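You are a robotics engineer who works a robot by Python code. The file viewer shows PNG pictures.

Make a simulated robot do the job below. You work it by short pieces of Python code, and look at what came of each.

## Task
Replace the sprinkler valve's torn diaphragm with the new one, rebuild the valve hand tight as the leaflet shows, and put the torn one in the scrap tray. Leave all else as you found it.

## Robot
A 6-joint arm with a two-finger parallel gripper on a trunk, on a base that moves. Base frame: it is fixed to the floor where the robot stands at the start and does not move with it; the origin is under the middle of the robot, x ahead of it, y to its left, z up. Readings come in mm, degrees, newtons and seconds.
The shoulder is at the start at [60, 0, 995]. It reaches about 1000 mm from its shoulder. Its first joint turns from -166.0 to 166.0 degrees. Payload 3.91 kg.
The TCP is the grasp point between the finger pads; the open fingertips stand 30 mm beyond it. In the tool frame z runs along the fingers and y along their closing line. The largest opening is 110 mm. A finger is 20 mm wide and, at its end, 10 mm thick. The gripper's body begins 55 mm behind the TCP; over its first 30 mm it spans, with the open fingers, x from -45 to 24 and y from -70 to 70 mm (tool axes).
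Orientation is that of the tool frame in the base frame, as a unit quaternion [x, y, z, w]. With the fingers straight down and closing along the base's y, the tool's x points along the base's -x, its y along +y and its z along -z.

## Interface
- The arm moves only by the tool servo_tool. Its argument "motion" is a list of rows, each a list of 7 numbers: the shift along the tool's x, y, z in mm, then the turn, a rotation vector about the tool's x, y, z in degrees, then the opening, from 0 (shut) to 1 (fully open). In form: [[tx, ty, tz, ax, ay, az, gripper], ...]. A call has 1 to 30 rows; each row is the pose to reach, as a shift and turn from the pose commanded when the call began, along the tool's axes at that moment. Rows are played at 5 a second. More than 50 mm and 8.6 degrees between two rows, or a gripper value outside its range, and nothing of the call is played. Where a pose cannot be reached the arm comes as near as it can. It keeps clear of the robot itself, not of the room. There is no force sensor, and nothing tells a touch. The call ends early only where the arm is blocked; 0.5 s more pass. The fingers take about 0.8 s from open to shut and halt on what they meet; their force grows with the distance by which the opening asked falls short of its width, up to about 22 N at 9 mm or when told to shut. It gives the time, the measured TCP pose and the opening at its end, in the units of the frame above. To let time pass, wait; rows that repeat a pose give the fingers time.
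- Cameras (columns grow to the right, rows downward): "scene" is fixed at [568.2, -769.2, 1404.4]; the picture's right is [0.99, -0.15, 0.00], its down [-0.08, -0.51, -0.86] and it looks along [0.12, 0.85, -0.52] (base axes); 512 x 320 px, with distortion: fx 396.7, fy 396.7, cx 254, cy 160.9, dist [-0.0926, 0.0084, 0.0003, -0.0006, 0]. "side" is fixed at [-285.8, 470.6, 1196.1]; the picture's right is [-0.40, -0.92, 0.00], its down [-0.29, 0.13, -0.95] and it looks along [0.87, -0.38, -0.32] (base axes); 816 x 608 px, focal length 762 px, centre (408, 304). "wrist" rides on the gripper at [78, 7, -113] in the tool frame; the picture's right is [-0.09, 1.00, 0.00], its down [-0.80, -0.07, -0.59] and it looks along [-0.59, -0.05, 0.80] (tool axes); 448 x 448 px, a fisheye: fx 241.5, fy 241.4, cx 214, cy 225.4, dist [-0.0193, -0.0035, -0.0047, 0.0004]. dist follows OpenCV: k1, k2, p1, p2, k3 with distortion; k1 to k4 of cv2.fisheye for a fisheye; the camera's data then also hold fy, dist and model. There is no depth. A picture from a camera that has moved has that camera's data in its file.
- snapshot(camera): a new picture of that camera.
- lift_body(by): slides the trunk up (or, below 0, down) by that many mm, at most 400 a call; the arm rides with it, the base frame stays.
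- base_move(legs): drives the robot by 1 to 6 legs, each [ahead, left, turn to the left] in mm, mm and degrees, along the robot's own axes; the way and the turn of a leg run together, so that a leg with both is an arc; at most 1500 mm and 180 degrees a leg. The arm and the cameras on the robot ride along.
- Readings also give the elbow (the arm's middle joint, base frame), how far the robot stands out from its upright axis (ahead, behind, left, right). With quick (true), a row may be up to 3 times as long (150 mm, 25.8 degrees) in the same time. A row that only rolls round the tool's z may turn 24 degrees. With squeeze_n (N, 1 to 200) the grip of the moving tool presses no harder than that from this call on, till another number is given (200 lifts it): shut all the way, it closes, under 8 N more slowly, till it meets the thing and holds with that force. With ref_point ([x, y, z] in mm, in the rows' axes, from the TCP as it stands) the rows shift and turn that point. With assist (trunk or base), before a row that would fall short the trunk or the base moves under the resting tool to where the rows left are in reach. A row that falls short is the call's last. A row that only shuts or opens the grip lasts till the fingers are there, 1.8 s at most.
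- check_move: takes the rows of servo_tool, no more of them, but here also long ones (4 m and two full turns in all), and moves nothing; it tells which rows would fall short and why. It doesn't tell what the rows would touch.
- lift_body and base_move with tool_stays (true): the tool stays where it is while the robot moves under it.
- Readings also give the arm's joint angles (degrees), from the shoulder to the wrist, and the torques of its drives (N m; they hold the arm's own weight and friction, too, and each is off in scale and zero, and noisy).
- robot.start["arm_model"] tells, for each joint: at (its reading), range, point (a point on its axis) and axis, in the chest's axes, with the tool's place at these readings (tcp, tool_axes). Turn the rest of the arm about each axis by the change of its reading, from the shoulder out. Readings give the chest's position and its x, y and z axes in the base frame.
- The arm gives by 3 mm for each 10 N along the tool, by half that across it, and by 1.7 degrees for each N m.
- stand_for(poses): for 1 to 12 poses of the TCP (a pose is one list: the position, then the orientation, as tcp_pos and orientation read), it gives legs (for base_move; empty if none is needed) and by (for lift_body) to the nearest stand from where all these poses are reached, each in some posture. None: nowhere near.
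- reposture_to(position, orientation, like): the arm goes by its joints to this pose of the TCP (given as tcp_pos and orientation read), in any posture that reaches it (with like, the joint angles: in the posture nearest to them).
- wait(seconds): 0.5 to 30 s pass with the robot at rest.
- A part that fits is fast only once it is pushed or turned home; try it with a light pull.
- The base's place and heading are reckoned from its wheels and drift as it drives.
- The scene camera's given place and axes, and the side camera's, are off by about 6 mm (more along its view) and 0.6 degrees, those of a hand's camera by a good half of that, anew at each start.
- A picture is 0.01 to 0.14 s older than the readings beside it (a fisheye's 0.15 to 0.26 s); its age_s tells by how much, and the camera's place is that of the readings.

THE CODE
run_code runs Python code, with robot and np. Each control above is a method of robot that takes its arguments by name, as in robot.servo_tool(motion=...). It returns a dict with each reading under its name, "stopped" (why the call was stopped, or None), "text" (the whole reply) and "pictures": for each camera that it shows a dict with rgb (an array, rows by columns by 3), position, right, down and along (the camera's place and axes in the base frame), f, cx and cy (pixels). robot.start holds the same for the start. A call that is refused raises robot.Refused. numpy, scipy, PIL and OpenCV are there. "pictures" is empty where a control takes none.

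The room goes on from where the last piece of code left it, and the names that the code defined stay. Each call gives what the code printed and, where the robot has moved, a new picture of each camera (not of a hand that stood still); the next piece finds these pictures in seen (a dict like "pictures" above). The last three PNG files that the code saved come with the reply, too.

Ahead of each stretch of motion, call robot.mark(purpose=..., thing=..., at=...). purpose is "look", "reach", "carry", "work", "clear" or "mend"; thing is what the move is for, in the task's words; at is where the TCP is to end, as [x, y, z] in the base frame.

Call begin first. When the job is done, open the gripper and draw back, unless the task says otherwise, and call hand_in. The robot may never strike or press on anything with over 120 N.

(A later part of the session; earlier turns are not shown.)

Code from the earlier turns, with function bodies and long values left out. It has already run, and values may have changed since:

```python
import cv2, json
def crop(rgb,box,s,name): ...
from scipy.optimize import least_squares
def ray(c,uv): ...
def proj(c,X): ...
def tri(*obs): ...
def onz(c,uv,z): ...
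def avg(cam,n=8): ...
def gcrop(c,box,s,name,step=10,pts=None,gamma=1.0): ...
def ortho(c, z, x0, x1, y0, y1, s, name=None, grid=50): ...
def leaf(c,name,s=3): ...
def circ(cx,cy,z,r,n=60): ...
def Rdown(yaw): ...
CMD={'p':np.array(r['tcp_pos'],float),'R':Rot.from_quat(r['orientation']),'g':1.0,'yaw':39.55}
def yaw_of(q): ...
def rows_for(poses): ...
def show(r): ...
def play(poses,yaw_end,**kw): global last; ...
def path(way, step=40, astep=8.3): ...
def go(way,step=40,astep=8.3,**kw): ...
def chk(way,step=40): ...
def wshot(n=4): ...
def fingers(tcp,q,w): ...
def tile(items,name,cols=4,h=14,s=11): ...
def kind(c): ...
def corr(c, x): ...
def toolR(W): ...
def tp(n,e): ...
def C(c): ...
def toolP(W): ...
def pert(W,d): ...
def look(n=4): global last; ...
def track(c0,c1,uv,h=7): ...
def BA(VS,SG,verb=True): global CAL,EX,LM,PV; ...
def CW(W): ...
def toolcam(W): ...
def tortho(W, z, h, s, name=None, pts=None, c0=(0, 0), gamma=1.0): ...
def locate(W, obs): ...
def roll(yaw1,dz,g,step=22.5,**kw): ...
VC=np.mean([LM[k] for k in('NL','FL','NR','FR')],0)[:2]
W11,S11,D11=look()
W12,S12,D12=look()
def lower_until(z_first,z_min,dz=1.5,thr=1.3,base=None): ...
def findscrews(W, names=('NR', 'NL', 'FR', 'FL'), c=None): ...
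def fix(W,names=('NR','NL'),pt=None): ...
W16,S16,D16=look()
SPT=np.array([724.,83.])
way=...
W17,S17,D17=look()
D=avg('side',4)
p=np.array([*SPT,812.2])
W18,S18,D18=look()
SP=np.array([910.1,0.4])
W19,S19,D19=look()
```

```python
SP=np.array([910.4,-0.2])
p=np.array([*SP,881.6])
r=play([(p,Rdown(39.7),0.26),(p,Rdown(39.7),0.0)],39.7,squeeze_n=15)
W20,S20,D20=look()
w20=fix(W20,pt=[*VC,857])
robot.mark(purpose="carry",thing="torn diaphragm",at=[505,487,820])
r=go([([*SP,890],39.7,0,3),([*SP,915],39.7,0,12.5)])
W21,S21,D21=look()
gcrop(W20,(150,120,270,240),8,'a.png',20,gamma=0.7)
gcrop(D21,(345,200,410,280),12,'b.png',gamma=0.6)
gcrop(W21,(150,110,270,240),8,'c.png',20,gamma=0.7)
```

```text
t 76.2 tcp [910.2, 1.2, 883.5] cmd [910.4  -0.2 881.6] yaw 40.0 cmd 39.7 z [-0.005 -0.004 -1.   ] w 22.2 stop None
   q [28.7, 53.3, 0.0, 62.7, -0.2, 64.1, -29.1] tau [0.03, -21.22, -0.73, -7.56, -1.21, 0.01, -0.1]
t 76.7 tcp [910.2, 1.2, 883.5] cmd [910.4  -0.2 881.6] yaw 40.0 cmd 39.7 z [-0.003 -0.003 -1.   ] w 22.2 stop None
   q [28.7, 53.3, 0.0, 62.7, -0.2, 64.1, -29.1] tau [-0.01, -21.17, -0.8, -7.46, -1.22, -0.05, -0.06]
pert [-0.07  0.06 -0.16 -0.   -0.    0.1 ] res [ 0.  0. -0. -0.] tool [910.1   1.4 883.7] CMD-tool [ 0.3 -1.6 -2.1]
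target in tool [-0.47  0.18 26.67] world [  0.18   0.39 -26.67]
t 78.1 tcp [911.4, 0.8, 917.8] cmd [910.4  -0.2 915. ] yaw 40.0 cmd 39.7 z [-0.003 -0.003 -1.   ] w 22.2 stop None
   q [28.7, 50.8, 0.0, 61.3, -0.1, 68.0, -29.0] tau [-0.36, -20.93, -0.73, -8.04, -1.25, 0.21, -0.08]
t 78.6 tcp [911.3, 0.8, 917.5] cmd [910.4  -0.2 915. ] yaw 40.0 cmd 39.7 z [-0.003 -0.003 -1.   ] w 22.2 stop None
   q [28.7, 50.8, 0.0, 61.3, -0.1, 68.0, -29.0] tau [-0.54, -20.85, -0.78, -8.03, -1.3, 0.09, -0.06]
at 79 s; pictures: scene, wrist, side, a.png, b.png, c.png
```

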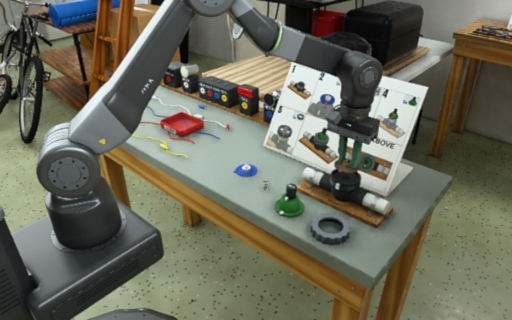

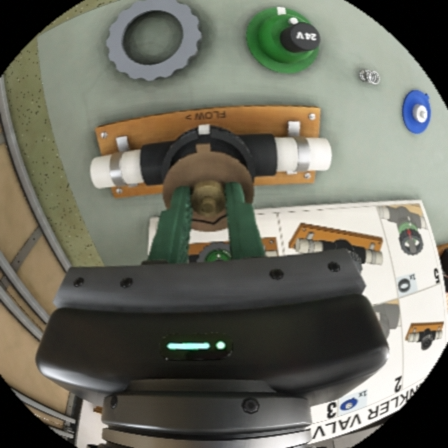

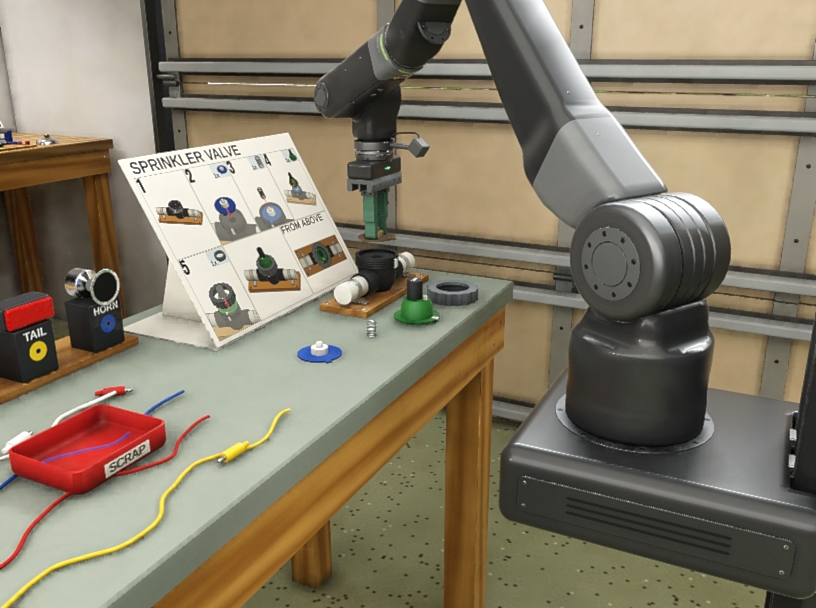

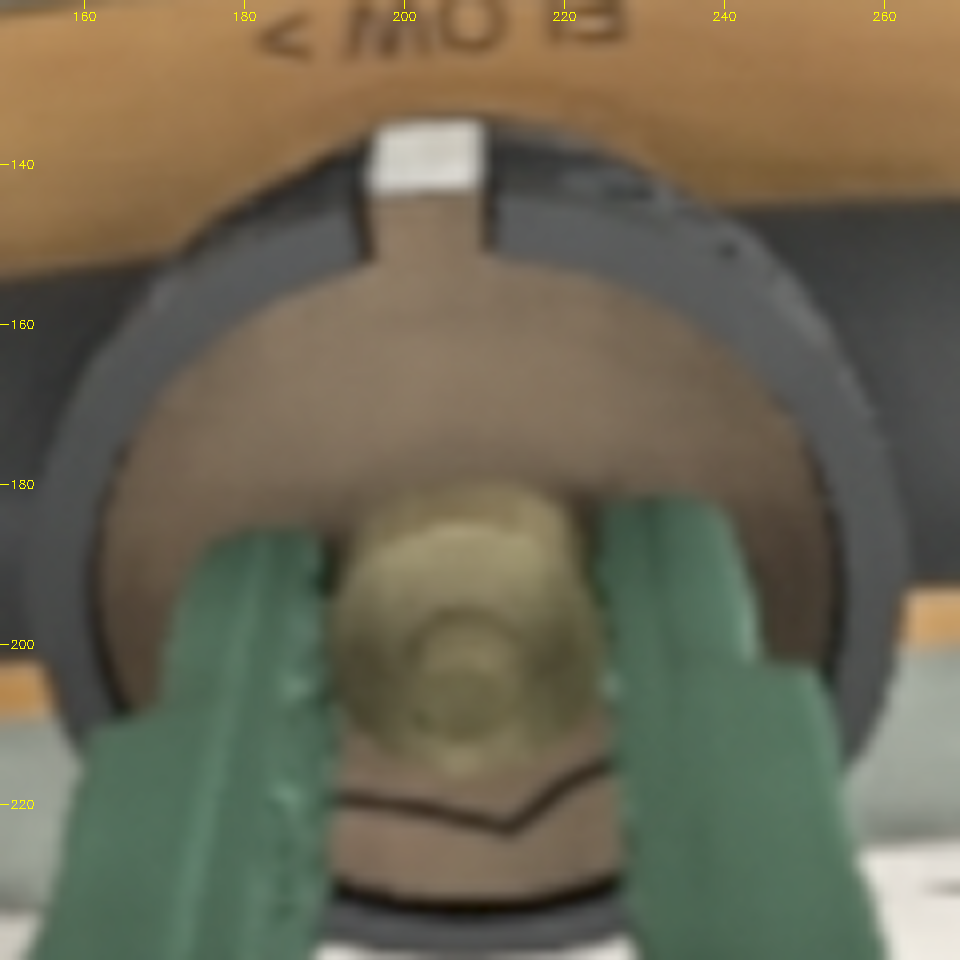

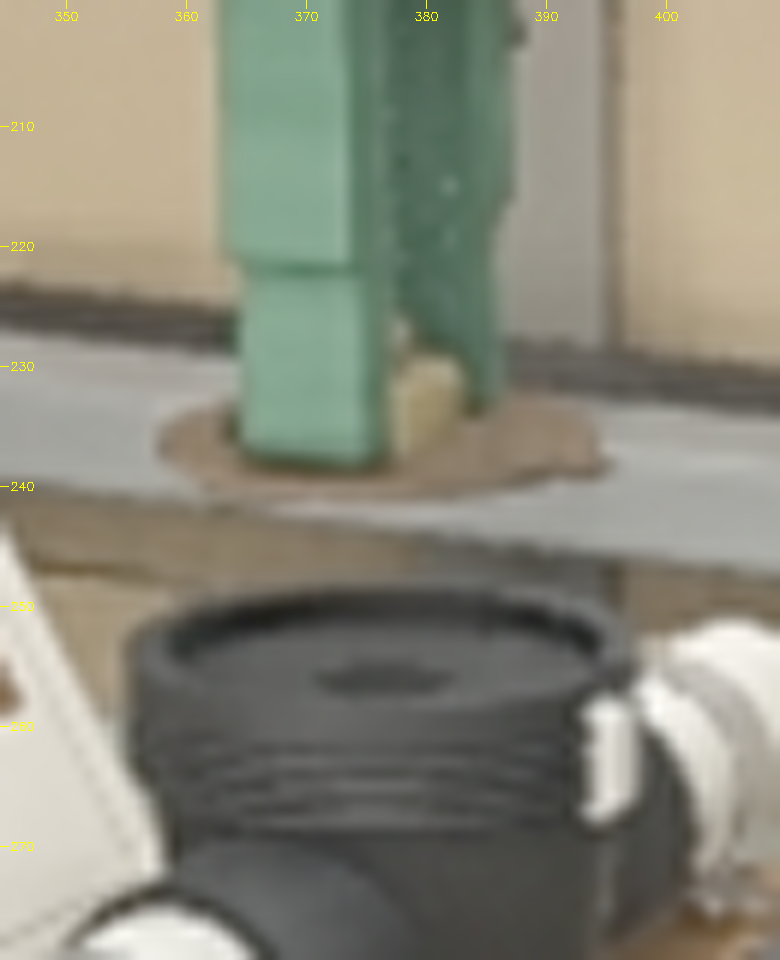

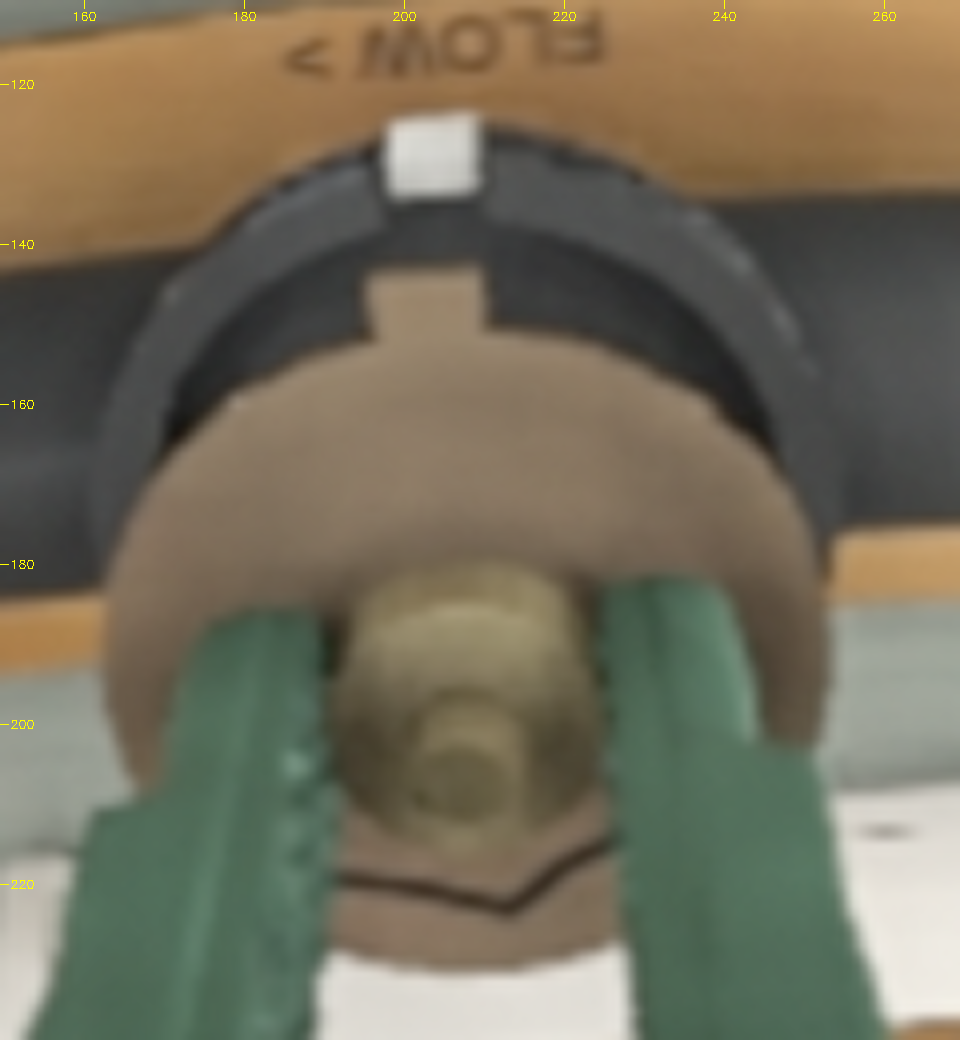

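```python
TR_=np.array([505.5,485.])
way=[([885,20,922],39.7,0,35),([700,215,922],35,0,46),([560,410,905],30,0,47),([518,468,880],30,0,40),([*TR_,850],30,0,40),([*TR_,824],30,0,13)]
chk(way);r=go(way)
W22,S22,D22=look()
gcrop(D22,(0,340,200,510),6,'b.png',20,gamma=0.8)
```

```text
18 every row is in reach
t 83.3 tcp [505.2, 485.3, 825.7] cmd [505.5 485.  824. ] yaw 29.9 cmd 30.0 z [ 0.003  0.003 -1.   ] w 22.2 stop None
   q [-35.3, 53.4, 0.0, 74.2, -0.2, 52.2, 44.9] tau [0.07, -20.51, -0.6, -5.66, -1.11, -0.1, -0.06]
t 83.8 tcp [505.2, 485.3, 825.7] cmd [505.5 485.  824. ] yaw 29.9 cmd 30.0 z [ 0.004  0.001 -1.   ] w 22.2 stop None
   q [-35.3, 53.4, 0.0, 74.2, -0.2, 52.2, 44.9] tau [-0.38, -20.25, -0.56, -5.88, -1.05, 0.08, -0.09]
at 84 s; pictures: scene, wrist, side, b.png
```

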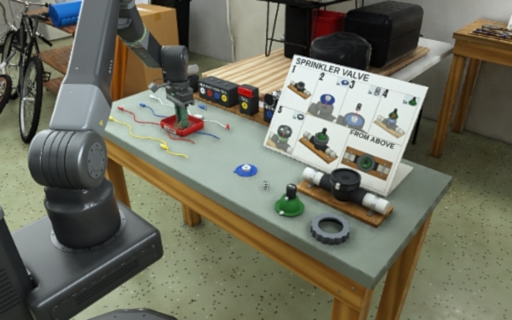

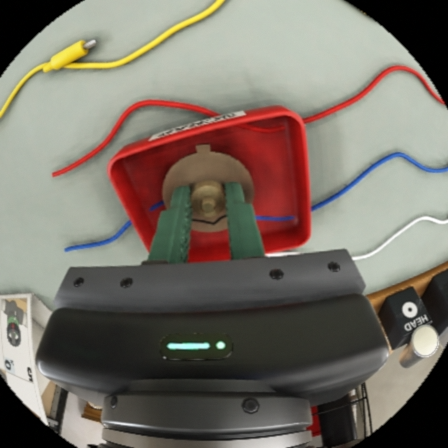

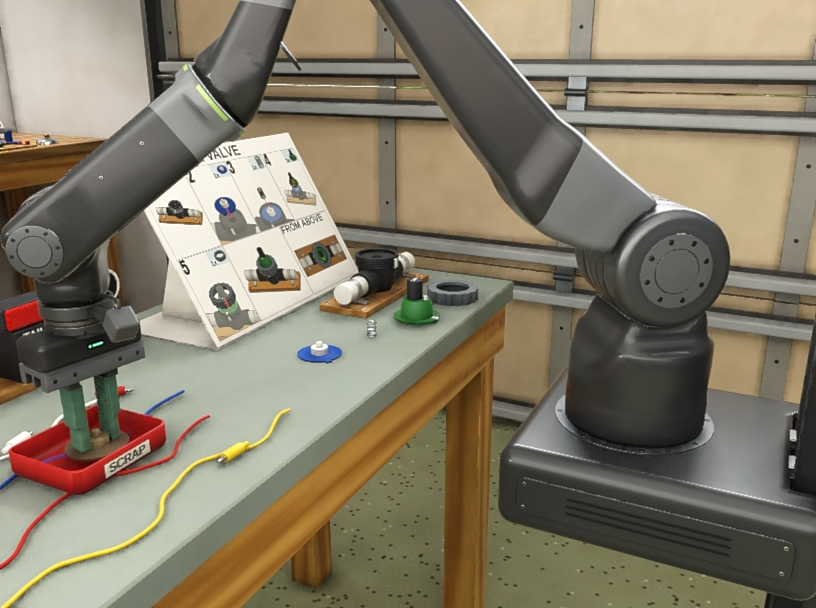

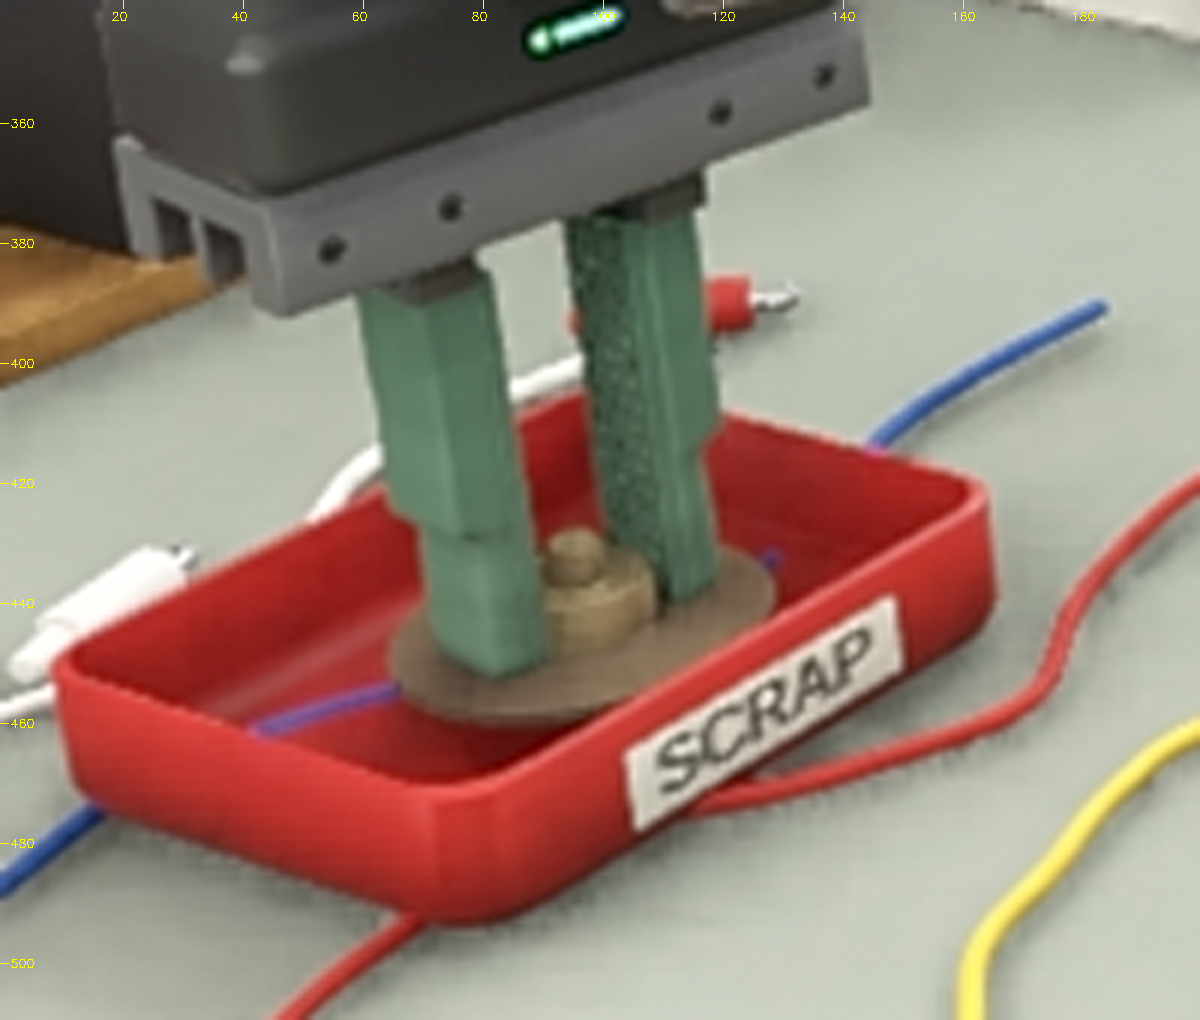

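```python
r=lower_until(817,814,1.5,0.9,-20.3)
ortho(C(W17),782,686-45,686+45,180-45,180+45,9,'a.png',10);
ortho(C(D22),782,686-45,686+45,180-45,180+45,9,'b.png',10);
def bluefit(c,z,c0,h=48,s=6):
    im=ortho(c,z,c0[0]-h,c0[0]+h,c0[1]-h,c0[1]+h,s,None,0).astype(float)
    return fitdisc(im,c0,h,s,world=True)
def fitdisc(im,c0,h,s,world,amask=None):
    from scipy.ndimage import map_coordinates
    b=(im[...,2]-im[...,0])
    thr=0.5*(np.percentile(b,92)+np.percentile(b,15))
    ang=np.radians(np.arange(0,360,0.5)); rr=np.arange(24,44,0.1)
    X=rr[None]*np.cos(ang)[:,None];Y=rr[None]*np.sin(ang)[:,None]
    v=map_coordinates(b,[(h-X)*s,((h-Y) if world else (h+Y))*s],order=1)>thr
    R=np.array([rr[np.where(row)[0].max()] if row.any() else np.nan for row in v])
    P=np.stack([R*np.cos(ang),R*np.sin(ang)],1); ok=~np.isnan(R)
    if amask is not None: ok&=amask(np.degrees(ang))
    f=least_squares(lambda x:np.linalg.norm(P[ok]-x[:2],axis=1)-x[2],[0,0,31],loss='cauchy',f_scale=0.3).x
    d=np.linalg.norm(P-f[:2],axis=1)-f[2]; t=ok&(d>2.0)
    a=np.degrees(np.arctan2(*(P[t]-f[:2]).T[::-1])); a0=np.median(a) if len(a) else 0
    if len(a) and np.ptp(a)>180: a=a%360
    return (np.array(c0)+f[:2]).round(2),round(f[2],2),(round((a.min()+a.max())/2,2),round(np.ptp(a),1)) if len(a) else None
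for W in (W17,W12,W16,W11): print(bluefit(C(W),782,(686,180)))
```

```text
t 84.4 tcp [505.3, 487.2, 819.4] cmd [505.5 485.  817. ] yaw 29.9 cmd 30.0 z [ 0.002  0.001 -1.   ] w 22.2 stop None
   q [-35.3, 54.2, 0.0, 74.0, -0.2, 51.6, 44.9] tau [-0.72, -20.76, -1.14, -5.91, -1.14, -0.02, -0.09]
t 84.8 tcp [504.7, 485.7, 817.0] cmd [505.5 485.  815.5] yaw 29.9 cmd 30.0 z [ 0.002  0.001 -1.   ] w 22.2 stop None
   q [-35.3, 54.4, 0.0, 74.0, -0.2, 51.4, 44.9] tau [-0.27, -20.43, -0.6, -5.95, -0.9, 0.28, -0.08]
t 85.2 tcp [505.0, 486.3, 816.2] cmd [505.5 485.  814. ] yaw 29.9 cmd 30.0 z [ 0.001  0.002 -1.   ] w 22.2 stop None
   q [-35.2, 54.5, 0.0, 73.9, -0.1, 51.5, 44.8] tau [0.77, -19.76, -0.57, -5.65, -1.27, -0.23, -0.05]
(array([684.8, 180.5]), np.float64(31.82), (np.float64(183.15), np.float64(15.0)))
(array([685.55, 179.57]), np.float64(31.93), (np.float64(183.34), np.float64(16.2)))
(array([686.07, 181.29]), np.float64(32.01), (np.float64(183.4), np.float64(15.5)))
(array([685.21, 182.74]), np.float64(31.9), (np.float64(183.03), np.float64(16.4)))
at 85 s; pictures: scene, wrist, side, a.png, b.png
```

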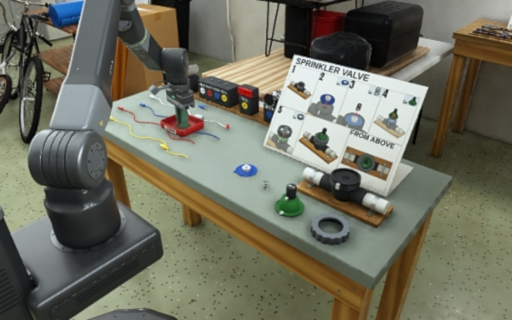

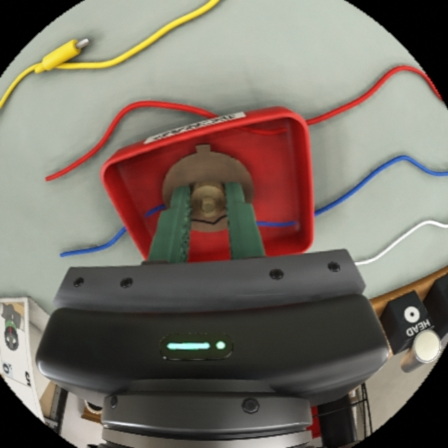

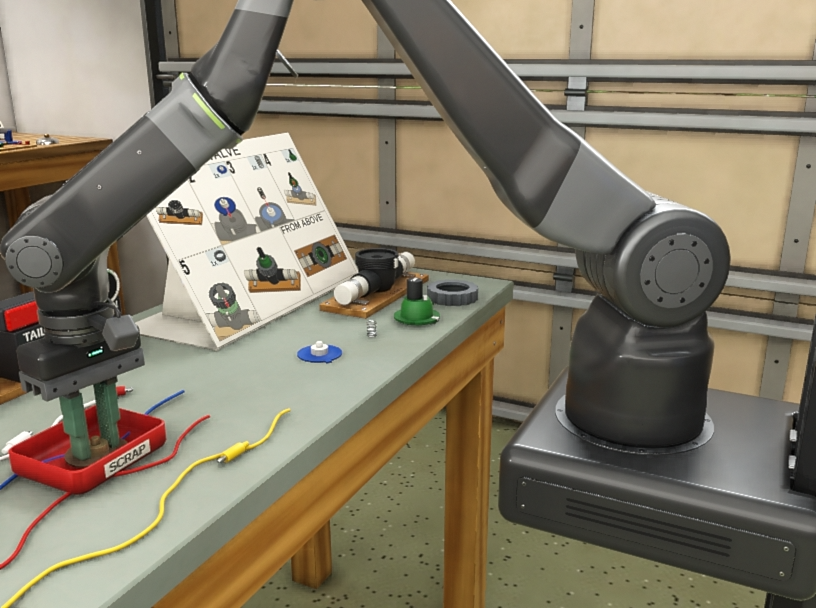

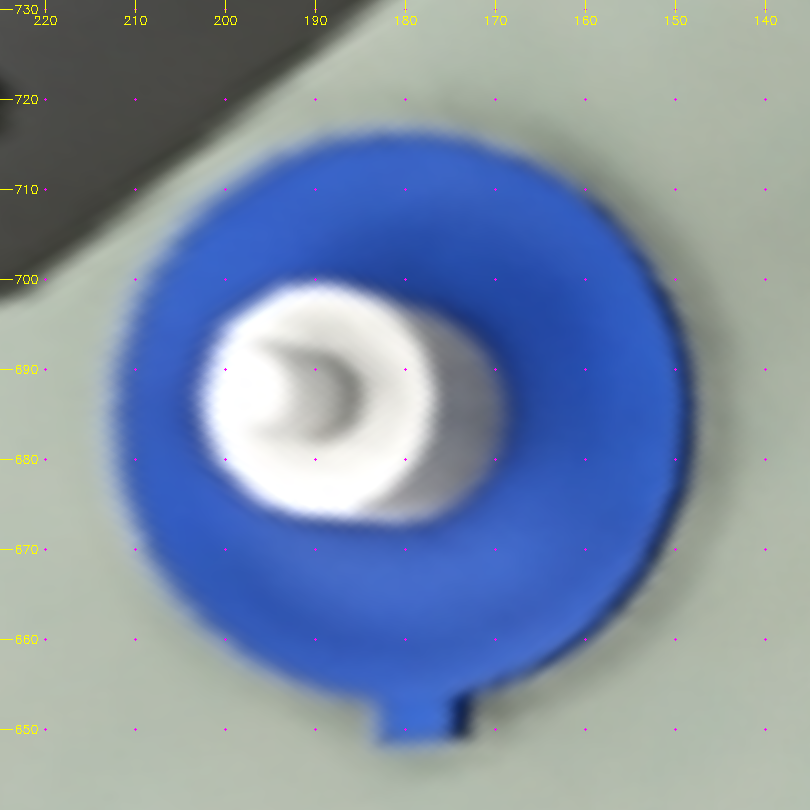

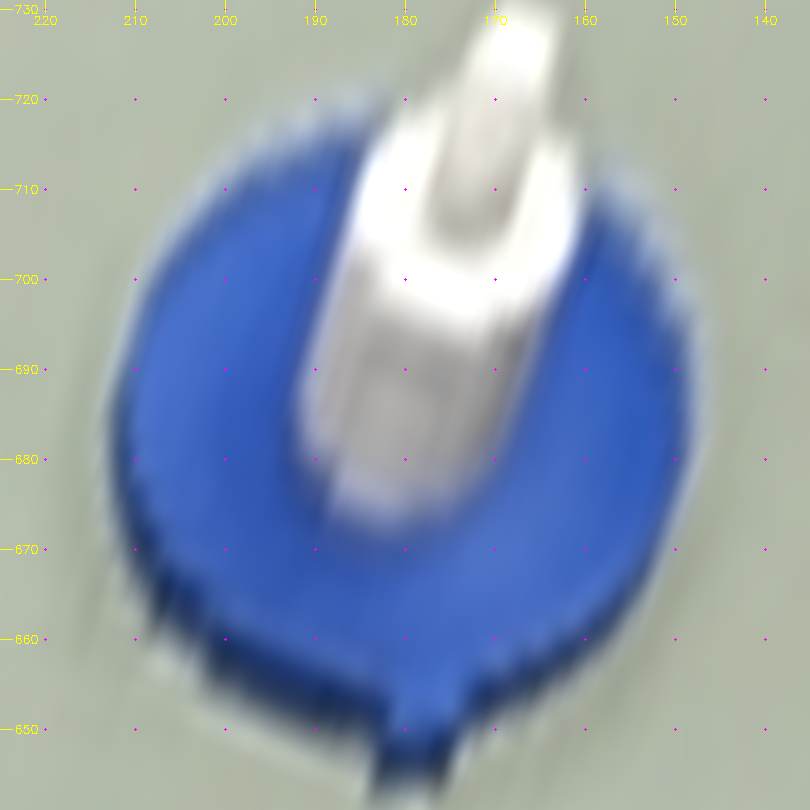

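```python
robot.mark(purpose="clear",thing="torn diaphragm",at=[505.5,485,865])
p=CMD['p'].copy()
play([(p,Rdown(30),0.33),(p+[0,0,18],Rdown(30),0.34),(p+[0,0,50],Rdown(30),0.35)],30)
ND=np.array([685.5,178.3])
robot.mark(purpose="reach",thing="new diaphragm",at=[*ND,812])
way=[([520,460,880],28,0.36),([650,240,872],8,0.36,44),([676,195,856],4,0.36,30),([*ND,836],3.0,0.36,15)]
r=go(way)
W23,S23,D23=look()
def tfit(W,z,amask=None,name=None):
    im=tortho(W,z,48,6); 
    c=toolcam(W); a=np.arange(-48,48,1/6); Y,X=np.meshgrid(a,-a)
    uv=proj(c,np.stack([X.ravel(),Y.ravel(),np.full(X.size,z)],1)).astype(np.float32).reshape(*X.shape,2)
    raw=cv2.remap(c['rgb'],uv[...,0],uv[...,1],cv2.INTER_CUBIC).astype(float)
    f=fitdisc(raw,(0,0),48,6,False,amask)
    if name: tortho(W,z,48,9,name,circ(*f[0],0,f[1],90))
    return f
print(toolP(W23))
print(tfit(W23,toolP(W23)[2]-782,None,'a.png'))
gcrop(D23,(0,300,400,510),3,'b.png',20,gamma=0.8)
```

```text
t 87.0 tcp [504.5, 486.7, 864.6] cmd [505.5 485.  864. ] yaw 30.0 cmd 30.0 z [-0.001 -0.002 -1.   ] w 38.8 stop None
   q [-35.2, 50.1, 0.0, 72.9, -0.2, 57.0, 44.8] tau [-0.24, -19.16, -0.58, -7.02, -1.25, 0.15, -0.05]
t 90.2 tcp [686.1, 179.2, 836.8] cmd [685.5 178.3 836. ] yaw 2.9 cmd 3.0 z [-0.     0.002 -1.   ] w 38.8 stop None
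   q [1.3, 42.2, 0.0, 96.8, 0.1, 40.8, 35.1] tau [-0.42, -15.5, -0.9, -4.83, -0.87, 0.12, -0.05]
t 90.7 tcp [686.1, 179.2, 836.8] cmd [685.5 178.3 836. ] yaw 2.9 cmd 3.0 z [-0.     0.002 -1.   ] w 38.8 stop None
   q [1.3, 42.2, 0.0, 96.8, 0.1, 40.8, 35.1] tau [-0.12, -15.84, -0.65, -4.74, -0.91, 0.07, -0.07]
[686.59968535 179.1286271  838.12443288]
(array([0.74, 1.64]), np.float64(31.97), (np.float64(-0.34), np.float64(13.8)))
at 91 s; pictures: scene, wrist, side, a.png, b.png
```

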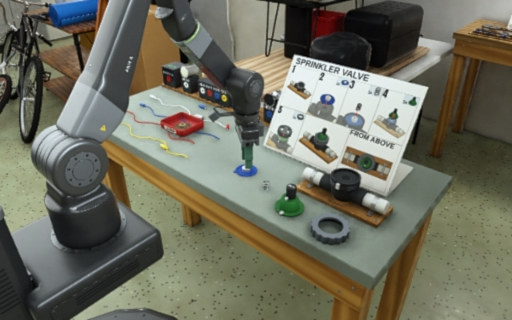

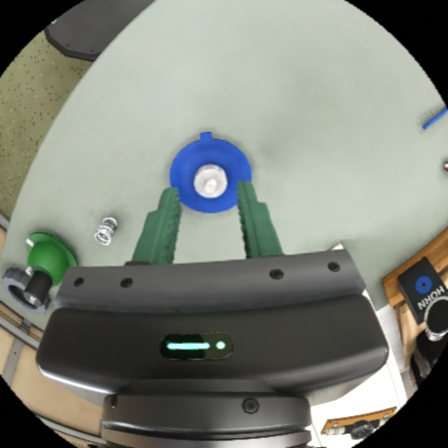

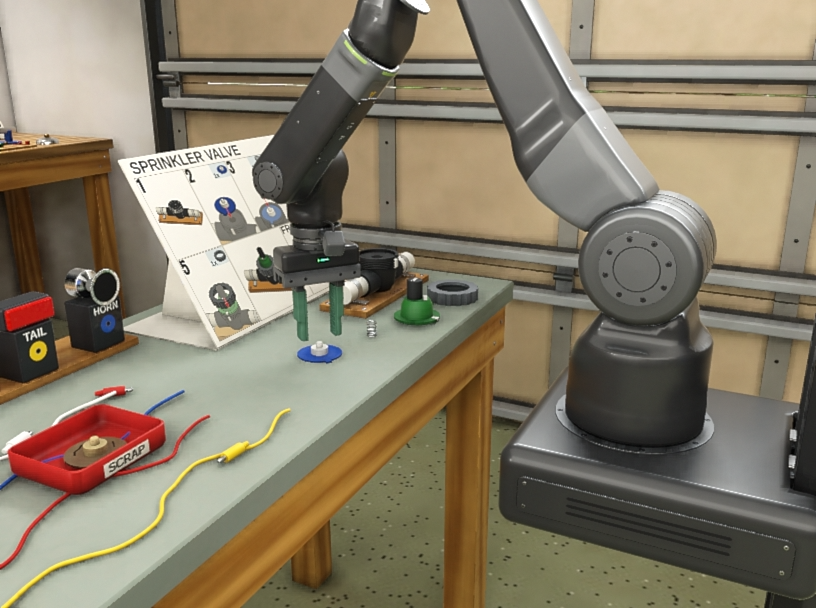

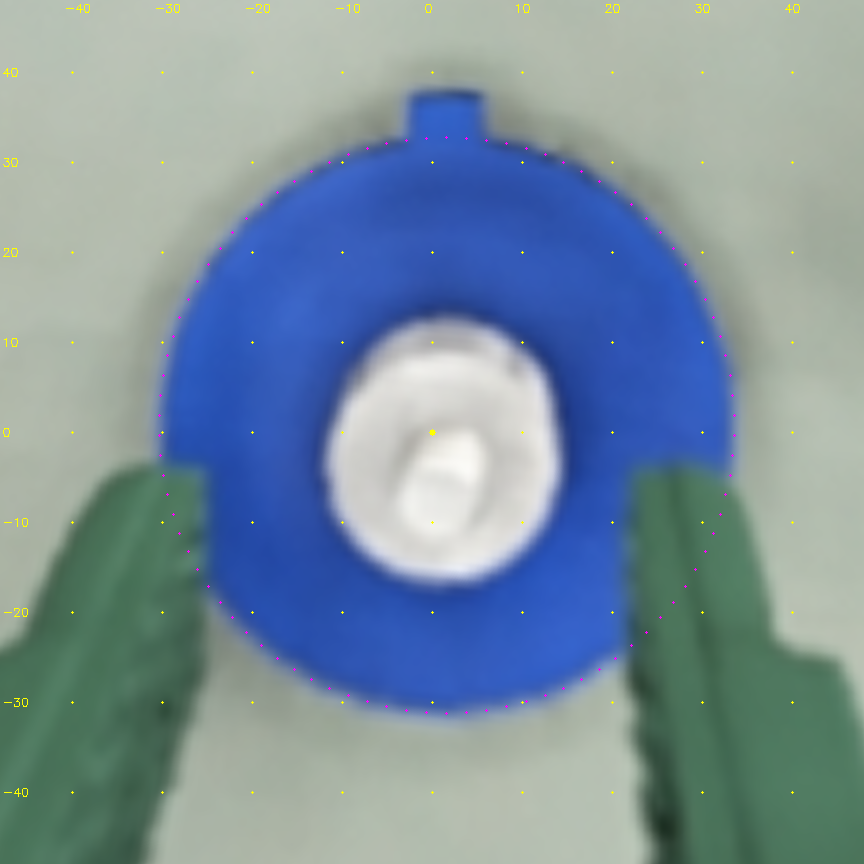

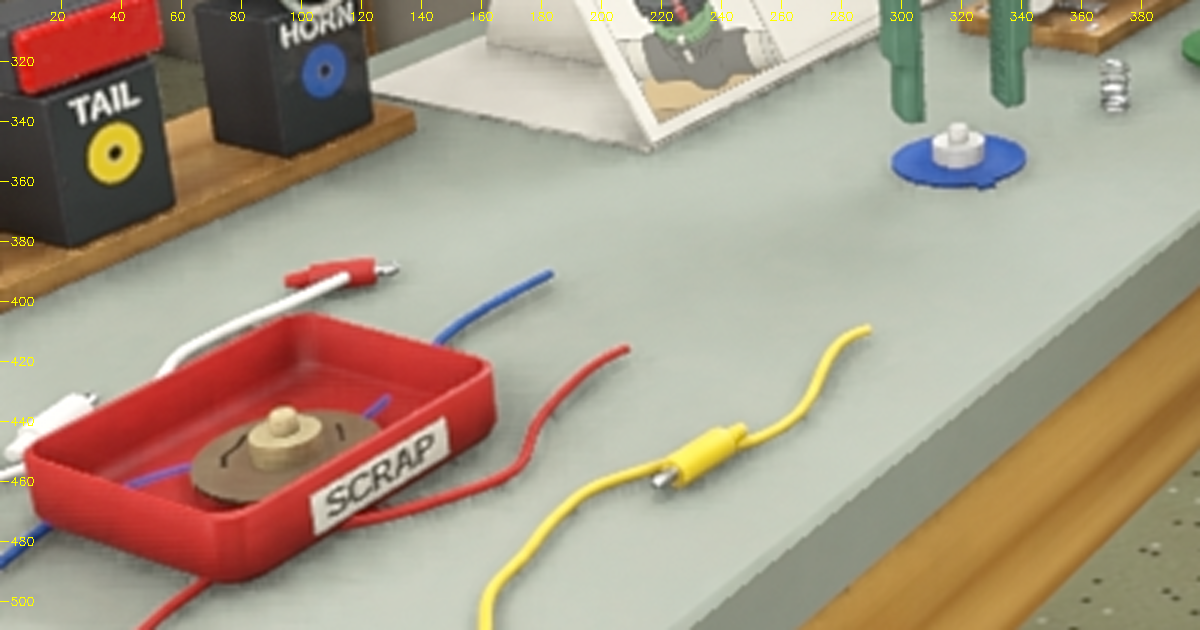

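```python
ND=np.array([684.9,179.4])
r=go([([*ND,820],3.1,0.33,8),([*ND,812],3.1,0.3,4)])
W24,S24,D24=look()
print(toolP(W24),tfit(W24,toolP(W24)[2]-782,lambda a:(a<75)|(a>285)|((a>160)&(a<200)),'a.png'))
gcrop(D24,(285,300,355,375),12,'b.png',gamma=0.8)
```

```text
t 92.2 tcp [684.9, 180.1, 812.6] cmd [684.9 179.4 812. ] yaw 3.0 cmd 3.1 z [ 0.    -0.002 -1.   ] w 35.8 stop None
   q [1.0, 45.1, 0.0, 97.0, 0.1, 37.9, 35.4] tau [-1.74, -15.3, -0.8, -4.04, -0.57, 0.14, -0.02]
t 92.7 tcp [684.8, 180.5, 812.6] cmd [684.9 179.4 812. ] yaw 3.0 cmd 3.1 z [-0.006 -0.002 -1.   ] w 33.0 stop None
   q [1.0, 45.2, 0.0, 96.9, 0.1, 38.0, 35.3] tau [1.41, -14.97, -0.99, -4.15, -0.93, -0.02, -0.01]
[685.58067515 180.02290883 812.14039835] (array([0.84, 0.19]), np.float64(31.5), (np.float64(-0.31), np.float64(14.3)))
at 93 s; pictures: scene, wrist, side, a.png, b.png
```

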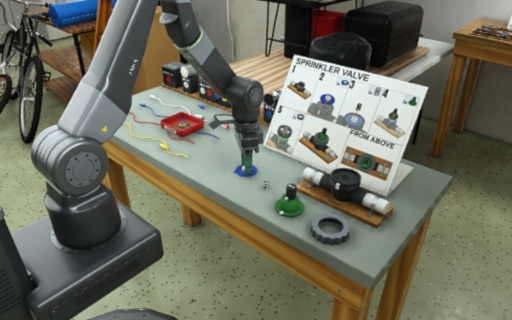

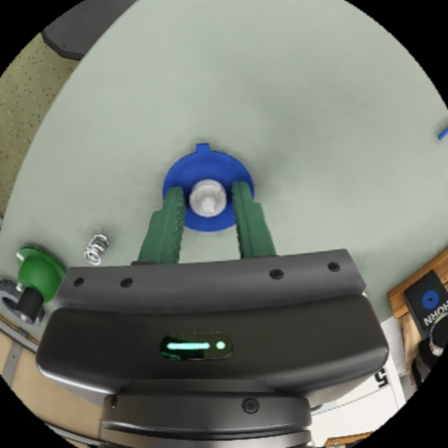

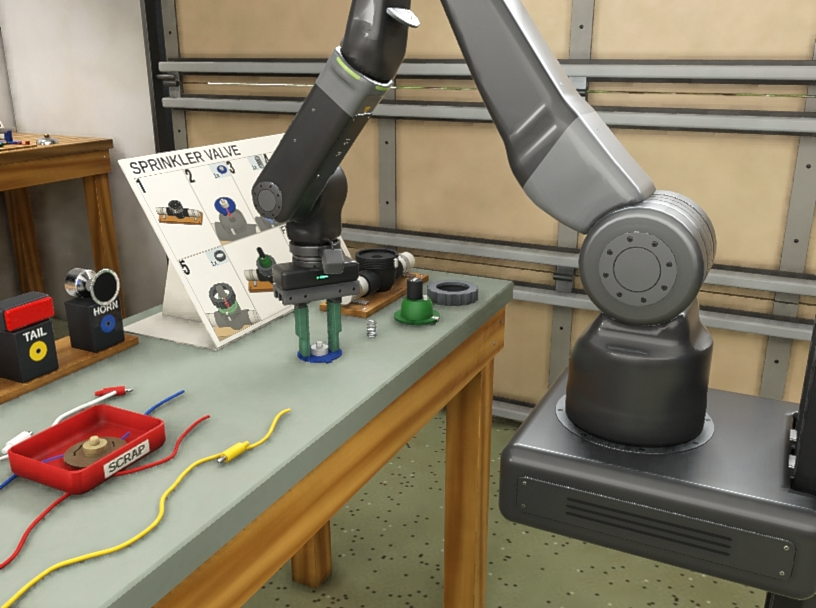

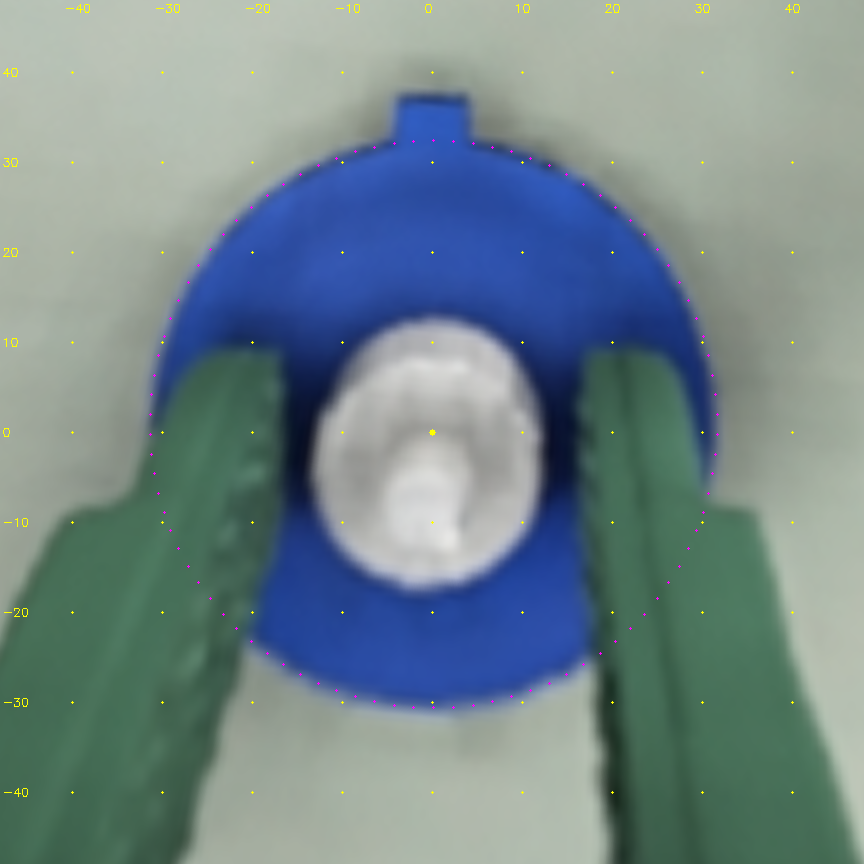

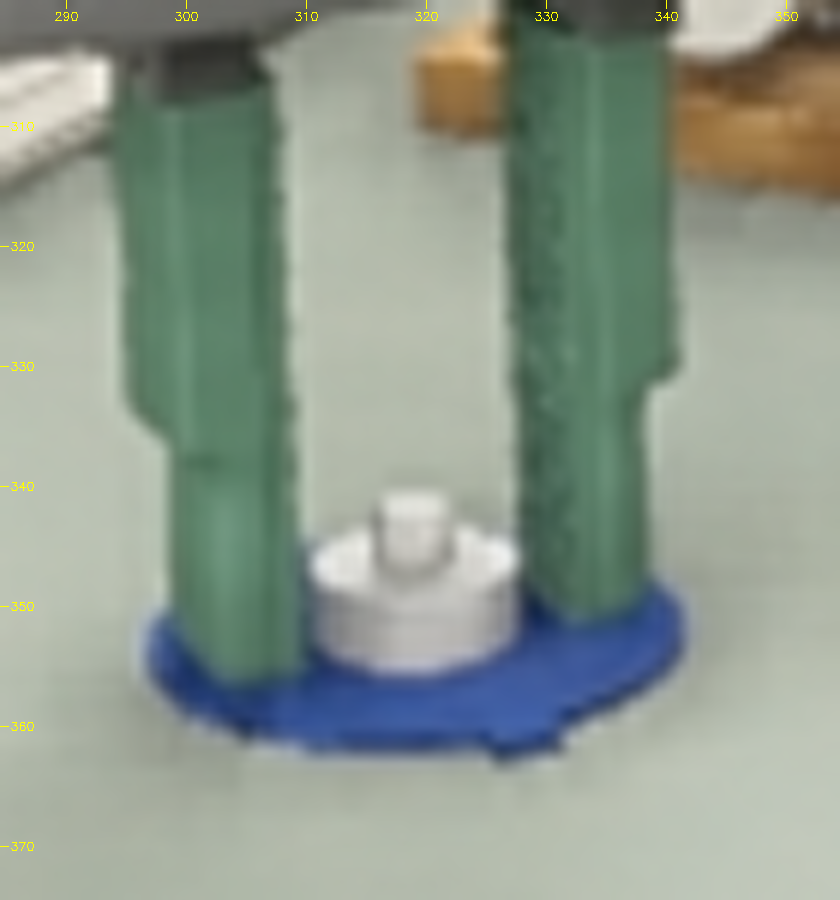

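```python
p=np.array([*ND,813.2])
r=play([(p,Rdown(3.1),0.27),(p,Rdown(3.1),0.0)],3.1,squeeze_n=15)
SP=np.array([910.4,-0.3])
robot.mark(purpose="carry",thing="new diaphragm",at=[*SP,882])
way=[([*ND,825],3.1,0,12),([692,174,858],6,0),([715,155,890],12,0,46),([750,128,908],19,0,48),([860,40,915],36,0,48),([895,12,910],39.7,0,46),([907,2.5,903],39.7,0),([*SP,896],39.7,0)]
r=go(way)
W25,S25,D25=look()
w25=fix(W25,pt=[*VC,852])
f=tfit(W25,31.3,lambda a:(a<100)|(a>260)|((a>165)&(a<195)),'a.png');print(f)
gcrop(W25,(150,110,270,240),8,'c.png',20,gamma=0.7)
gcrop(D25,(345,210,410,280),12,'b.png',gamma=0.7)
```

```text
t 94.0 tcp [684.9, 180.4, 814.0] cmd [684.9 179.4 813.2] yaw 3.0 cmd 3.1 z [ 0.002 -0.002 -1.   ] w 22.7 stop None
   q [0.9, 44.9, 0.0, 97.2, -0.4, 37.8, 35.9] tau [0.04, -16.27, -0.81, -3.9, -0.88, -0.02, -0.1]
t 97.1 tcp [908.4, 2.2, 896.6] cmd [910.4  -0.3 896. ] yaw 39.4 cmd 39.7 z [ 0.003  0.003 -1.   ] w 22.7 stop None
   q [28.7, 52.0, 0.0, 62.6, 0.2, 65.2, -28.7] tau [-0.5, -21.29, -0.81, -7.44, -1.41, -0.03, 0.01]
t 97.6 tcp [908.4, 2.1, 896.6] cmd [910.4  -0.3 896. ] yaw 39.4 cmd 39.7 z [ 0.003  0.003 -1.   ] w 22.7 stop None
   q [28.7, 52.0, 0.0, 62.6, 0.2, 65.2, -28.7] tau [-0.46, -21.15, -0.46, -7.53, -1.26, 0.06, -0.07]
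pert [-0.58 -0.44  0.12 -0.01  0.    0.06] res [-0.  0.  0. -0.] tool [909.1   3.2 897.4] CMD-tool [ 1.3 -3.5 -1.4]
target in tool [ 0.09 -1.87 45.43] world [  1.17  -1.36 -45.43]
(array([0.91, 0.06]), np.float64(31.68), (np.float64(-0.1), np.float64(16.4)))
at 98 s; pictures: scene, wrist, side, a.png, c.png, b.png
```

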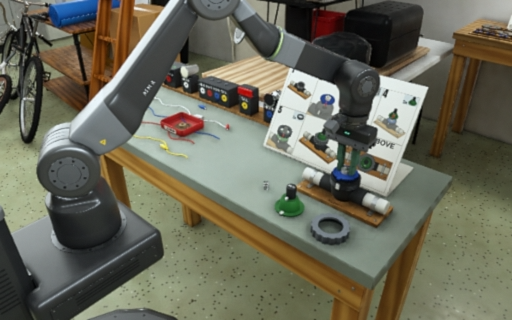

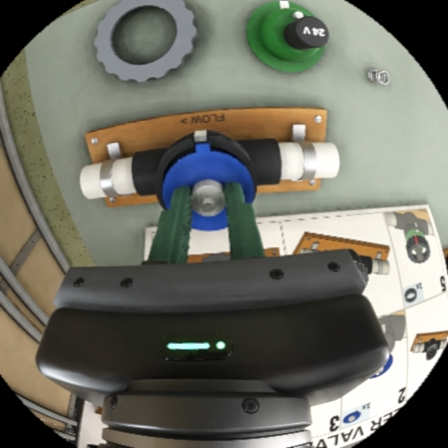

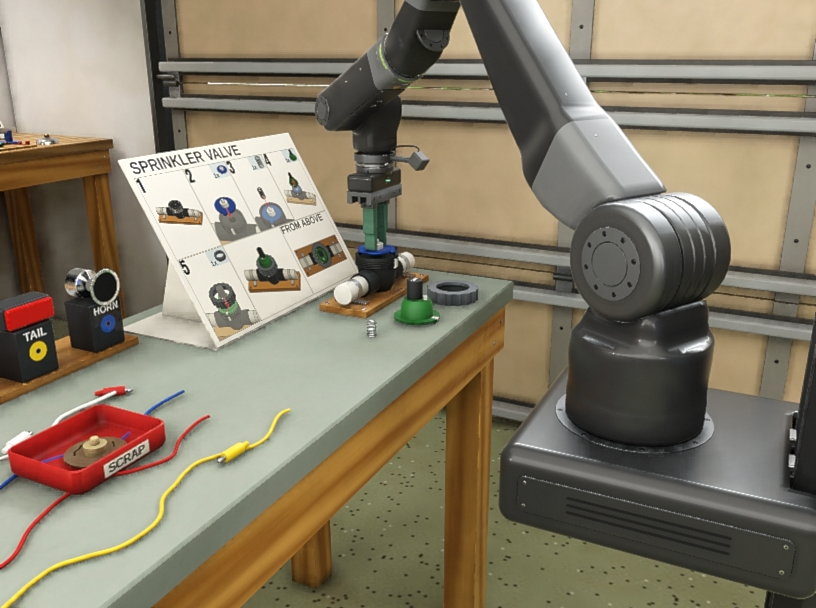

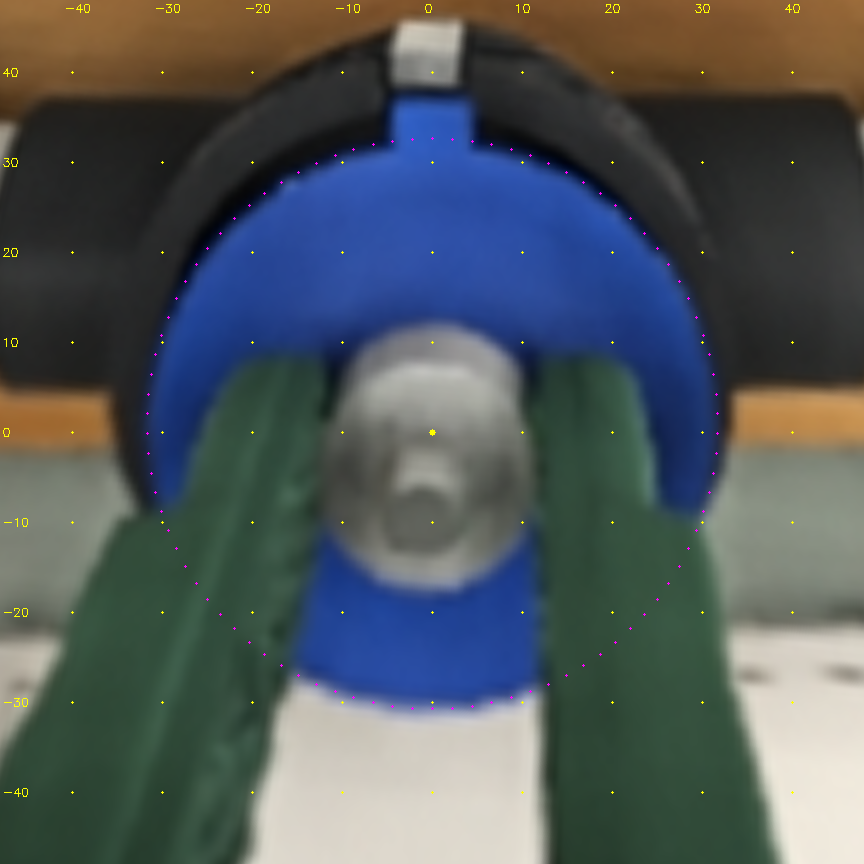

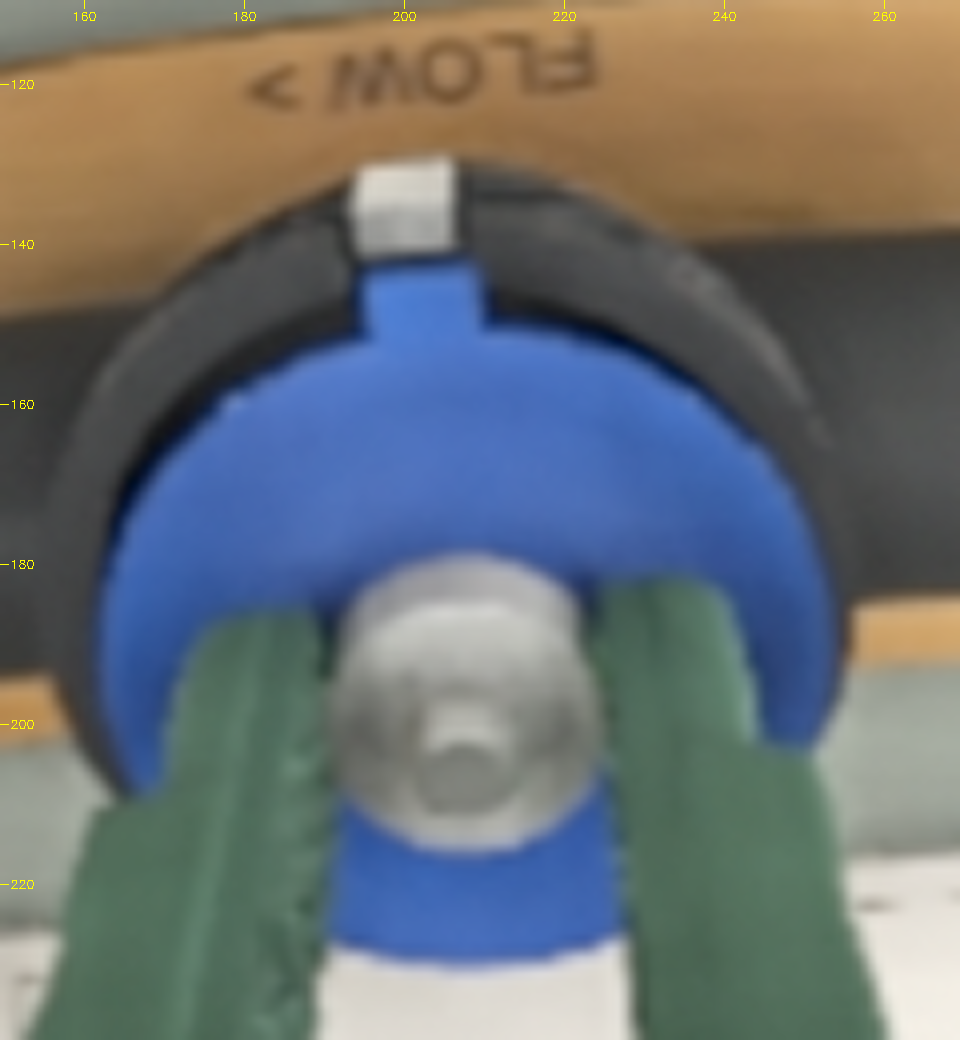

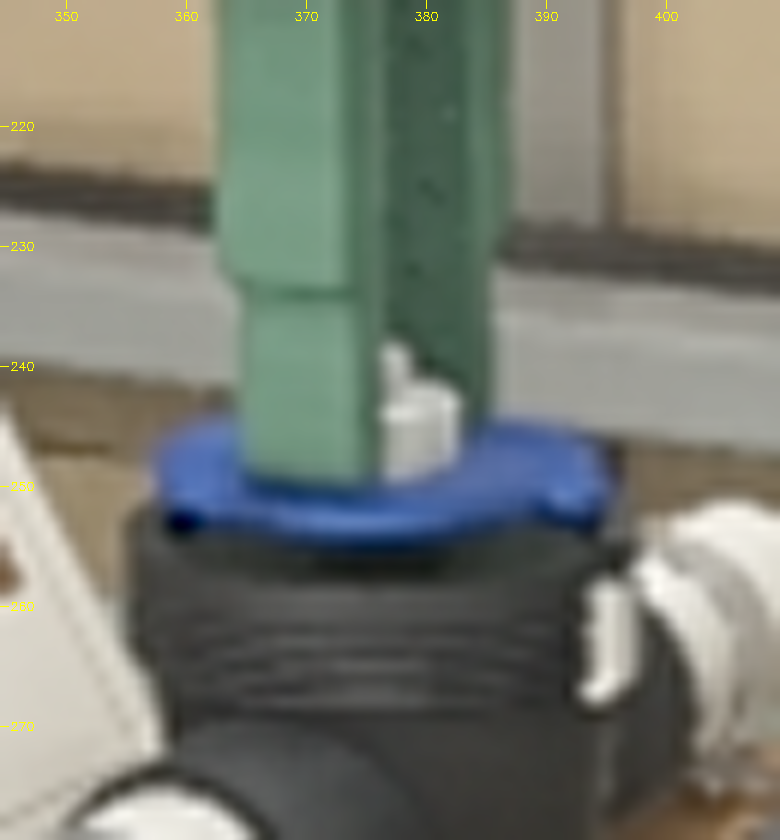

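```python
SP=np.array([910.8,-0.9])
r=go([([*SP,888],39.7,0,4)])
W26,S26,D26=look()
w26=fix(W26,pt=[*VC,852]); print(yaw_of(toolR(w26).as_quat()),yaw_of(toolR(w20).as_quat()))
gcrop(W26,(150,120,270,240),8,'c.png',20,gamma=0.6)
```

```text
t 98.5 tcp [911.1, 0.6, 889.3] cmd [910.8  -0.9 888. ] yaw 39.4 cmd 39.7 z [ 0.003  0.003 -1.   ] w 22.7 stop None
   q [28.9, 52.8, 0.0, 62.5, 0.2, 64.5, -28.9] tau [-0.84, -21.3, -1.03, -7.33, -1.45, -0.02, -0.04]
t 99.0 tcp [911.0, 0.7, 889.5] cmd [910.8  -0.9 888. ] yaw 39.4 cmd 39.7 z [ 0.003  0.003 -1.   ] w 22.7 stop None
   q [28.9, 52.8, 0.0, 62.5, 0.2, 64.5, -28.9] tau [-0.19, -21.21, -0.7, -7.54, -1.26, 0.11, -0.01]
pert [-1.46  0.4  -0.02  0.    0.01  0.03] res [ 0.  0.  0. -0.] tool [910.8   1.2 890.1] CMD-tool [ 0.  -2.1 -2.1]
target in tool [ 0.12  0.66 38.1 ] world [ -0.49   0.59 -38.1 ]
39.483408205325254 39.93260548894718
at 99 s; pictures: scene, wrist, side, c.png
```

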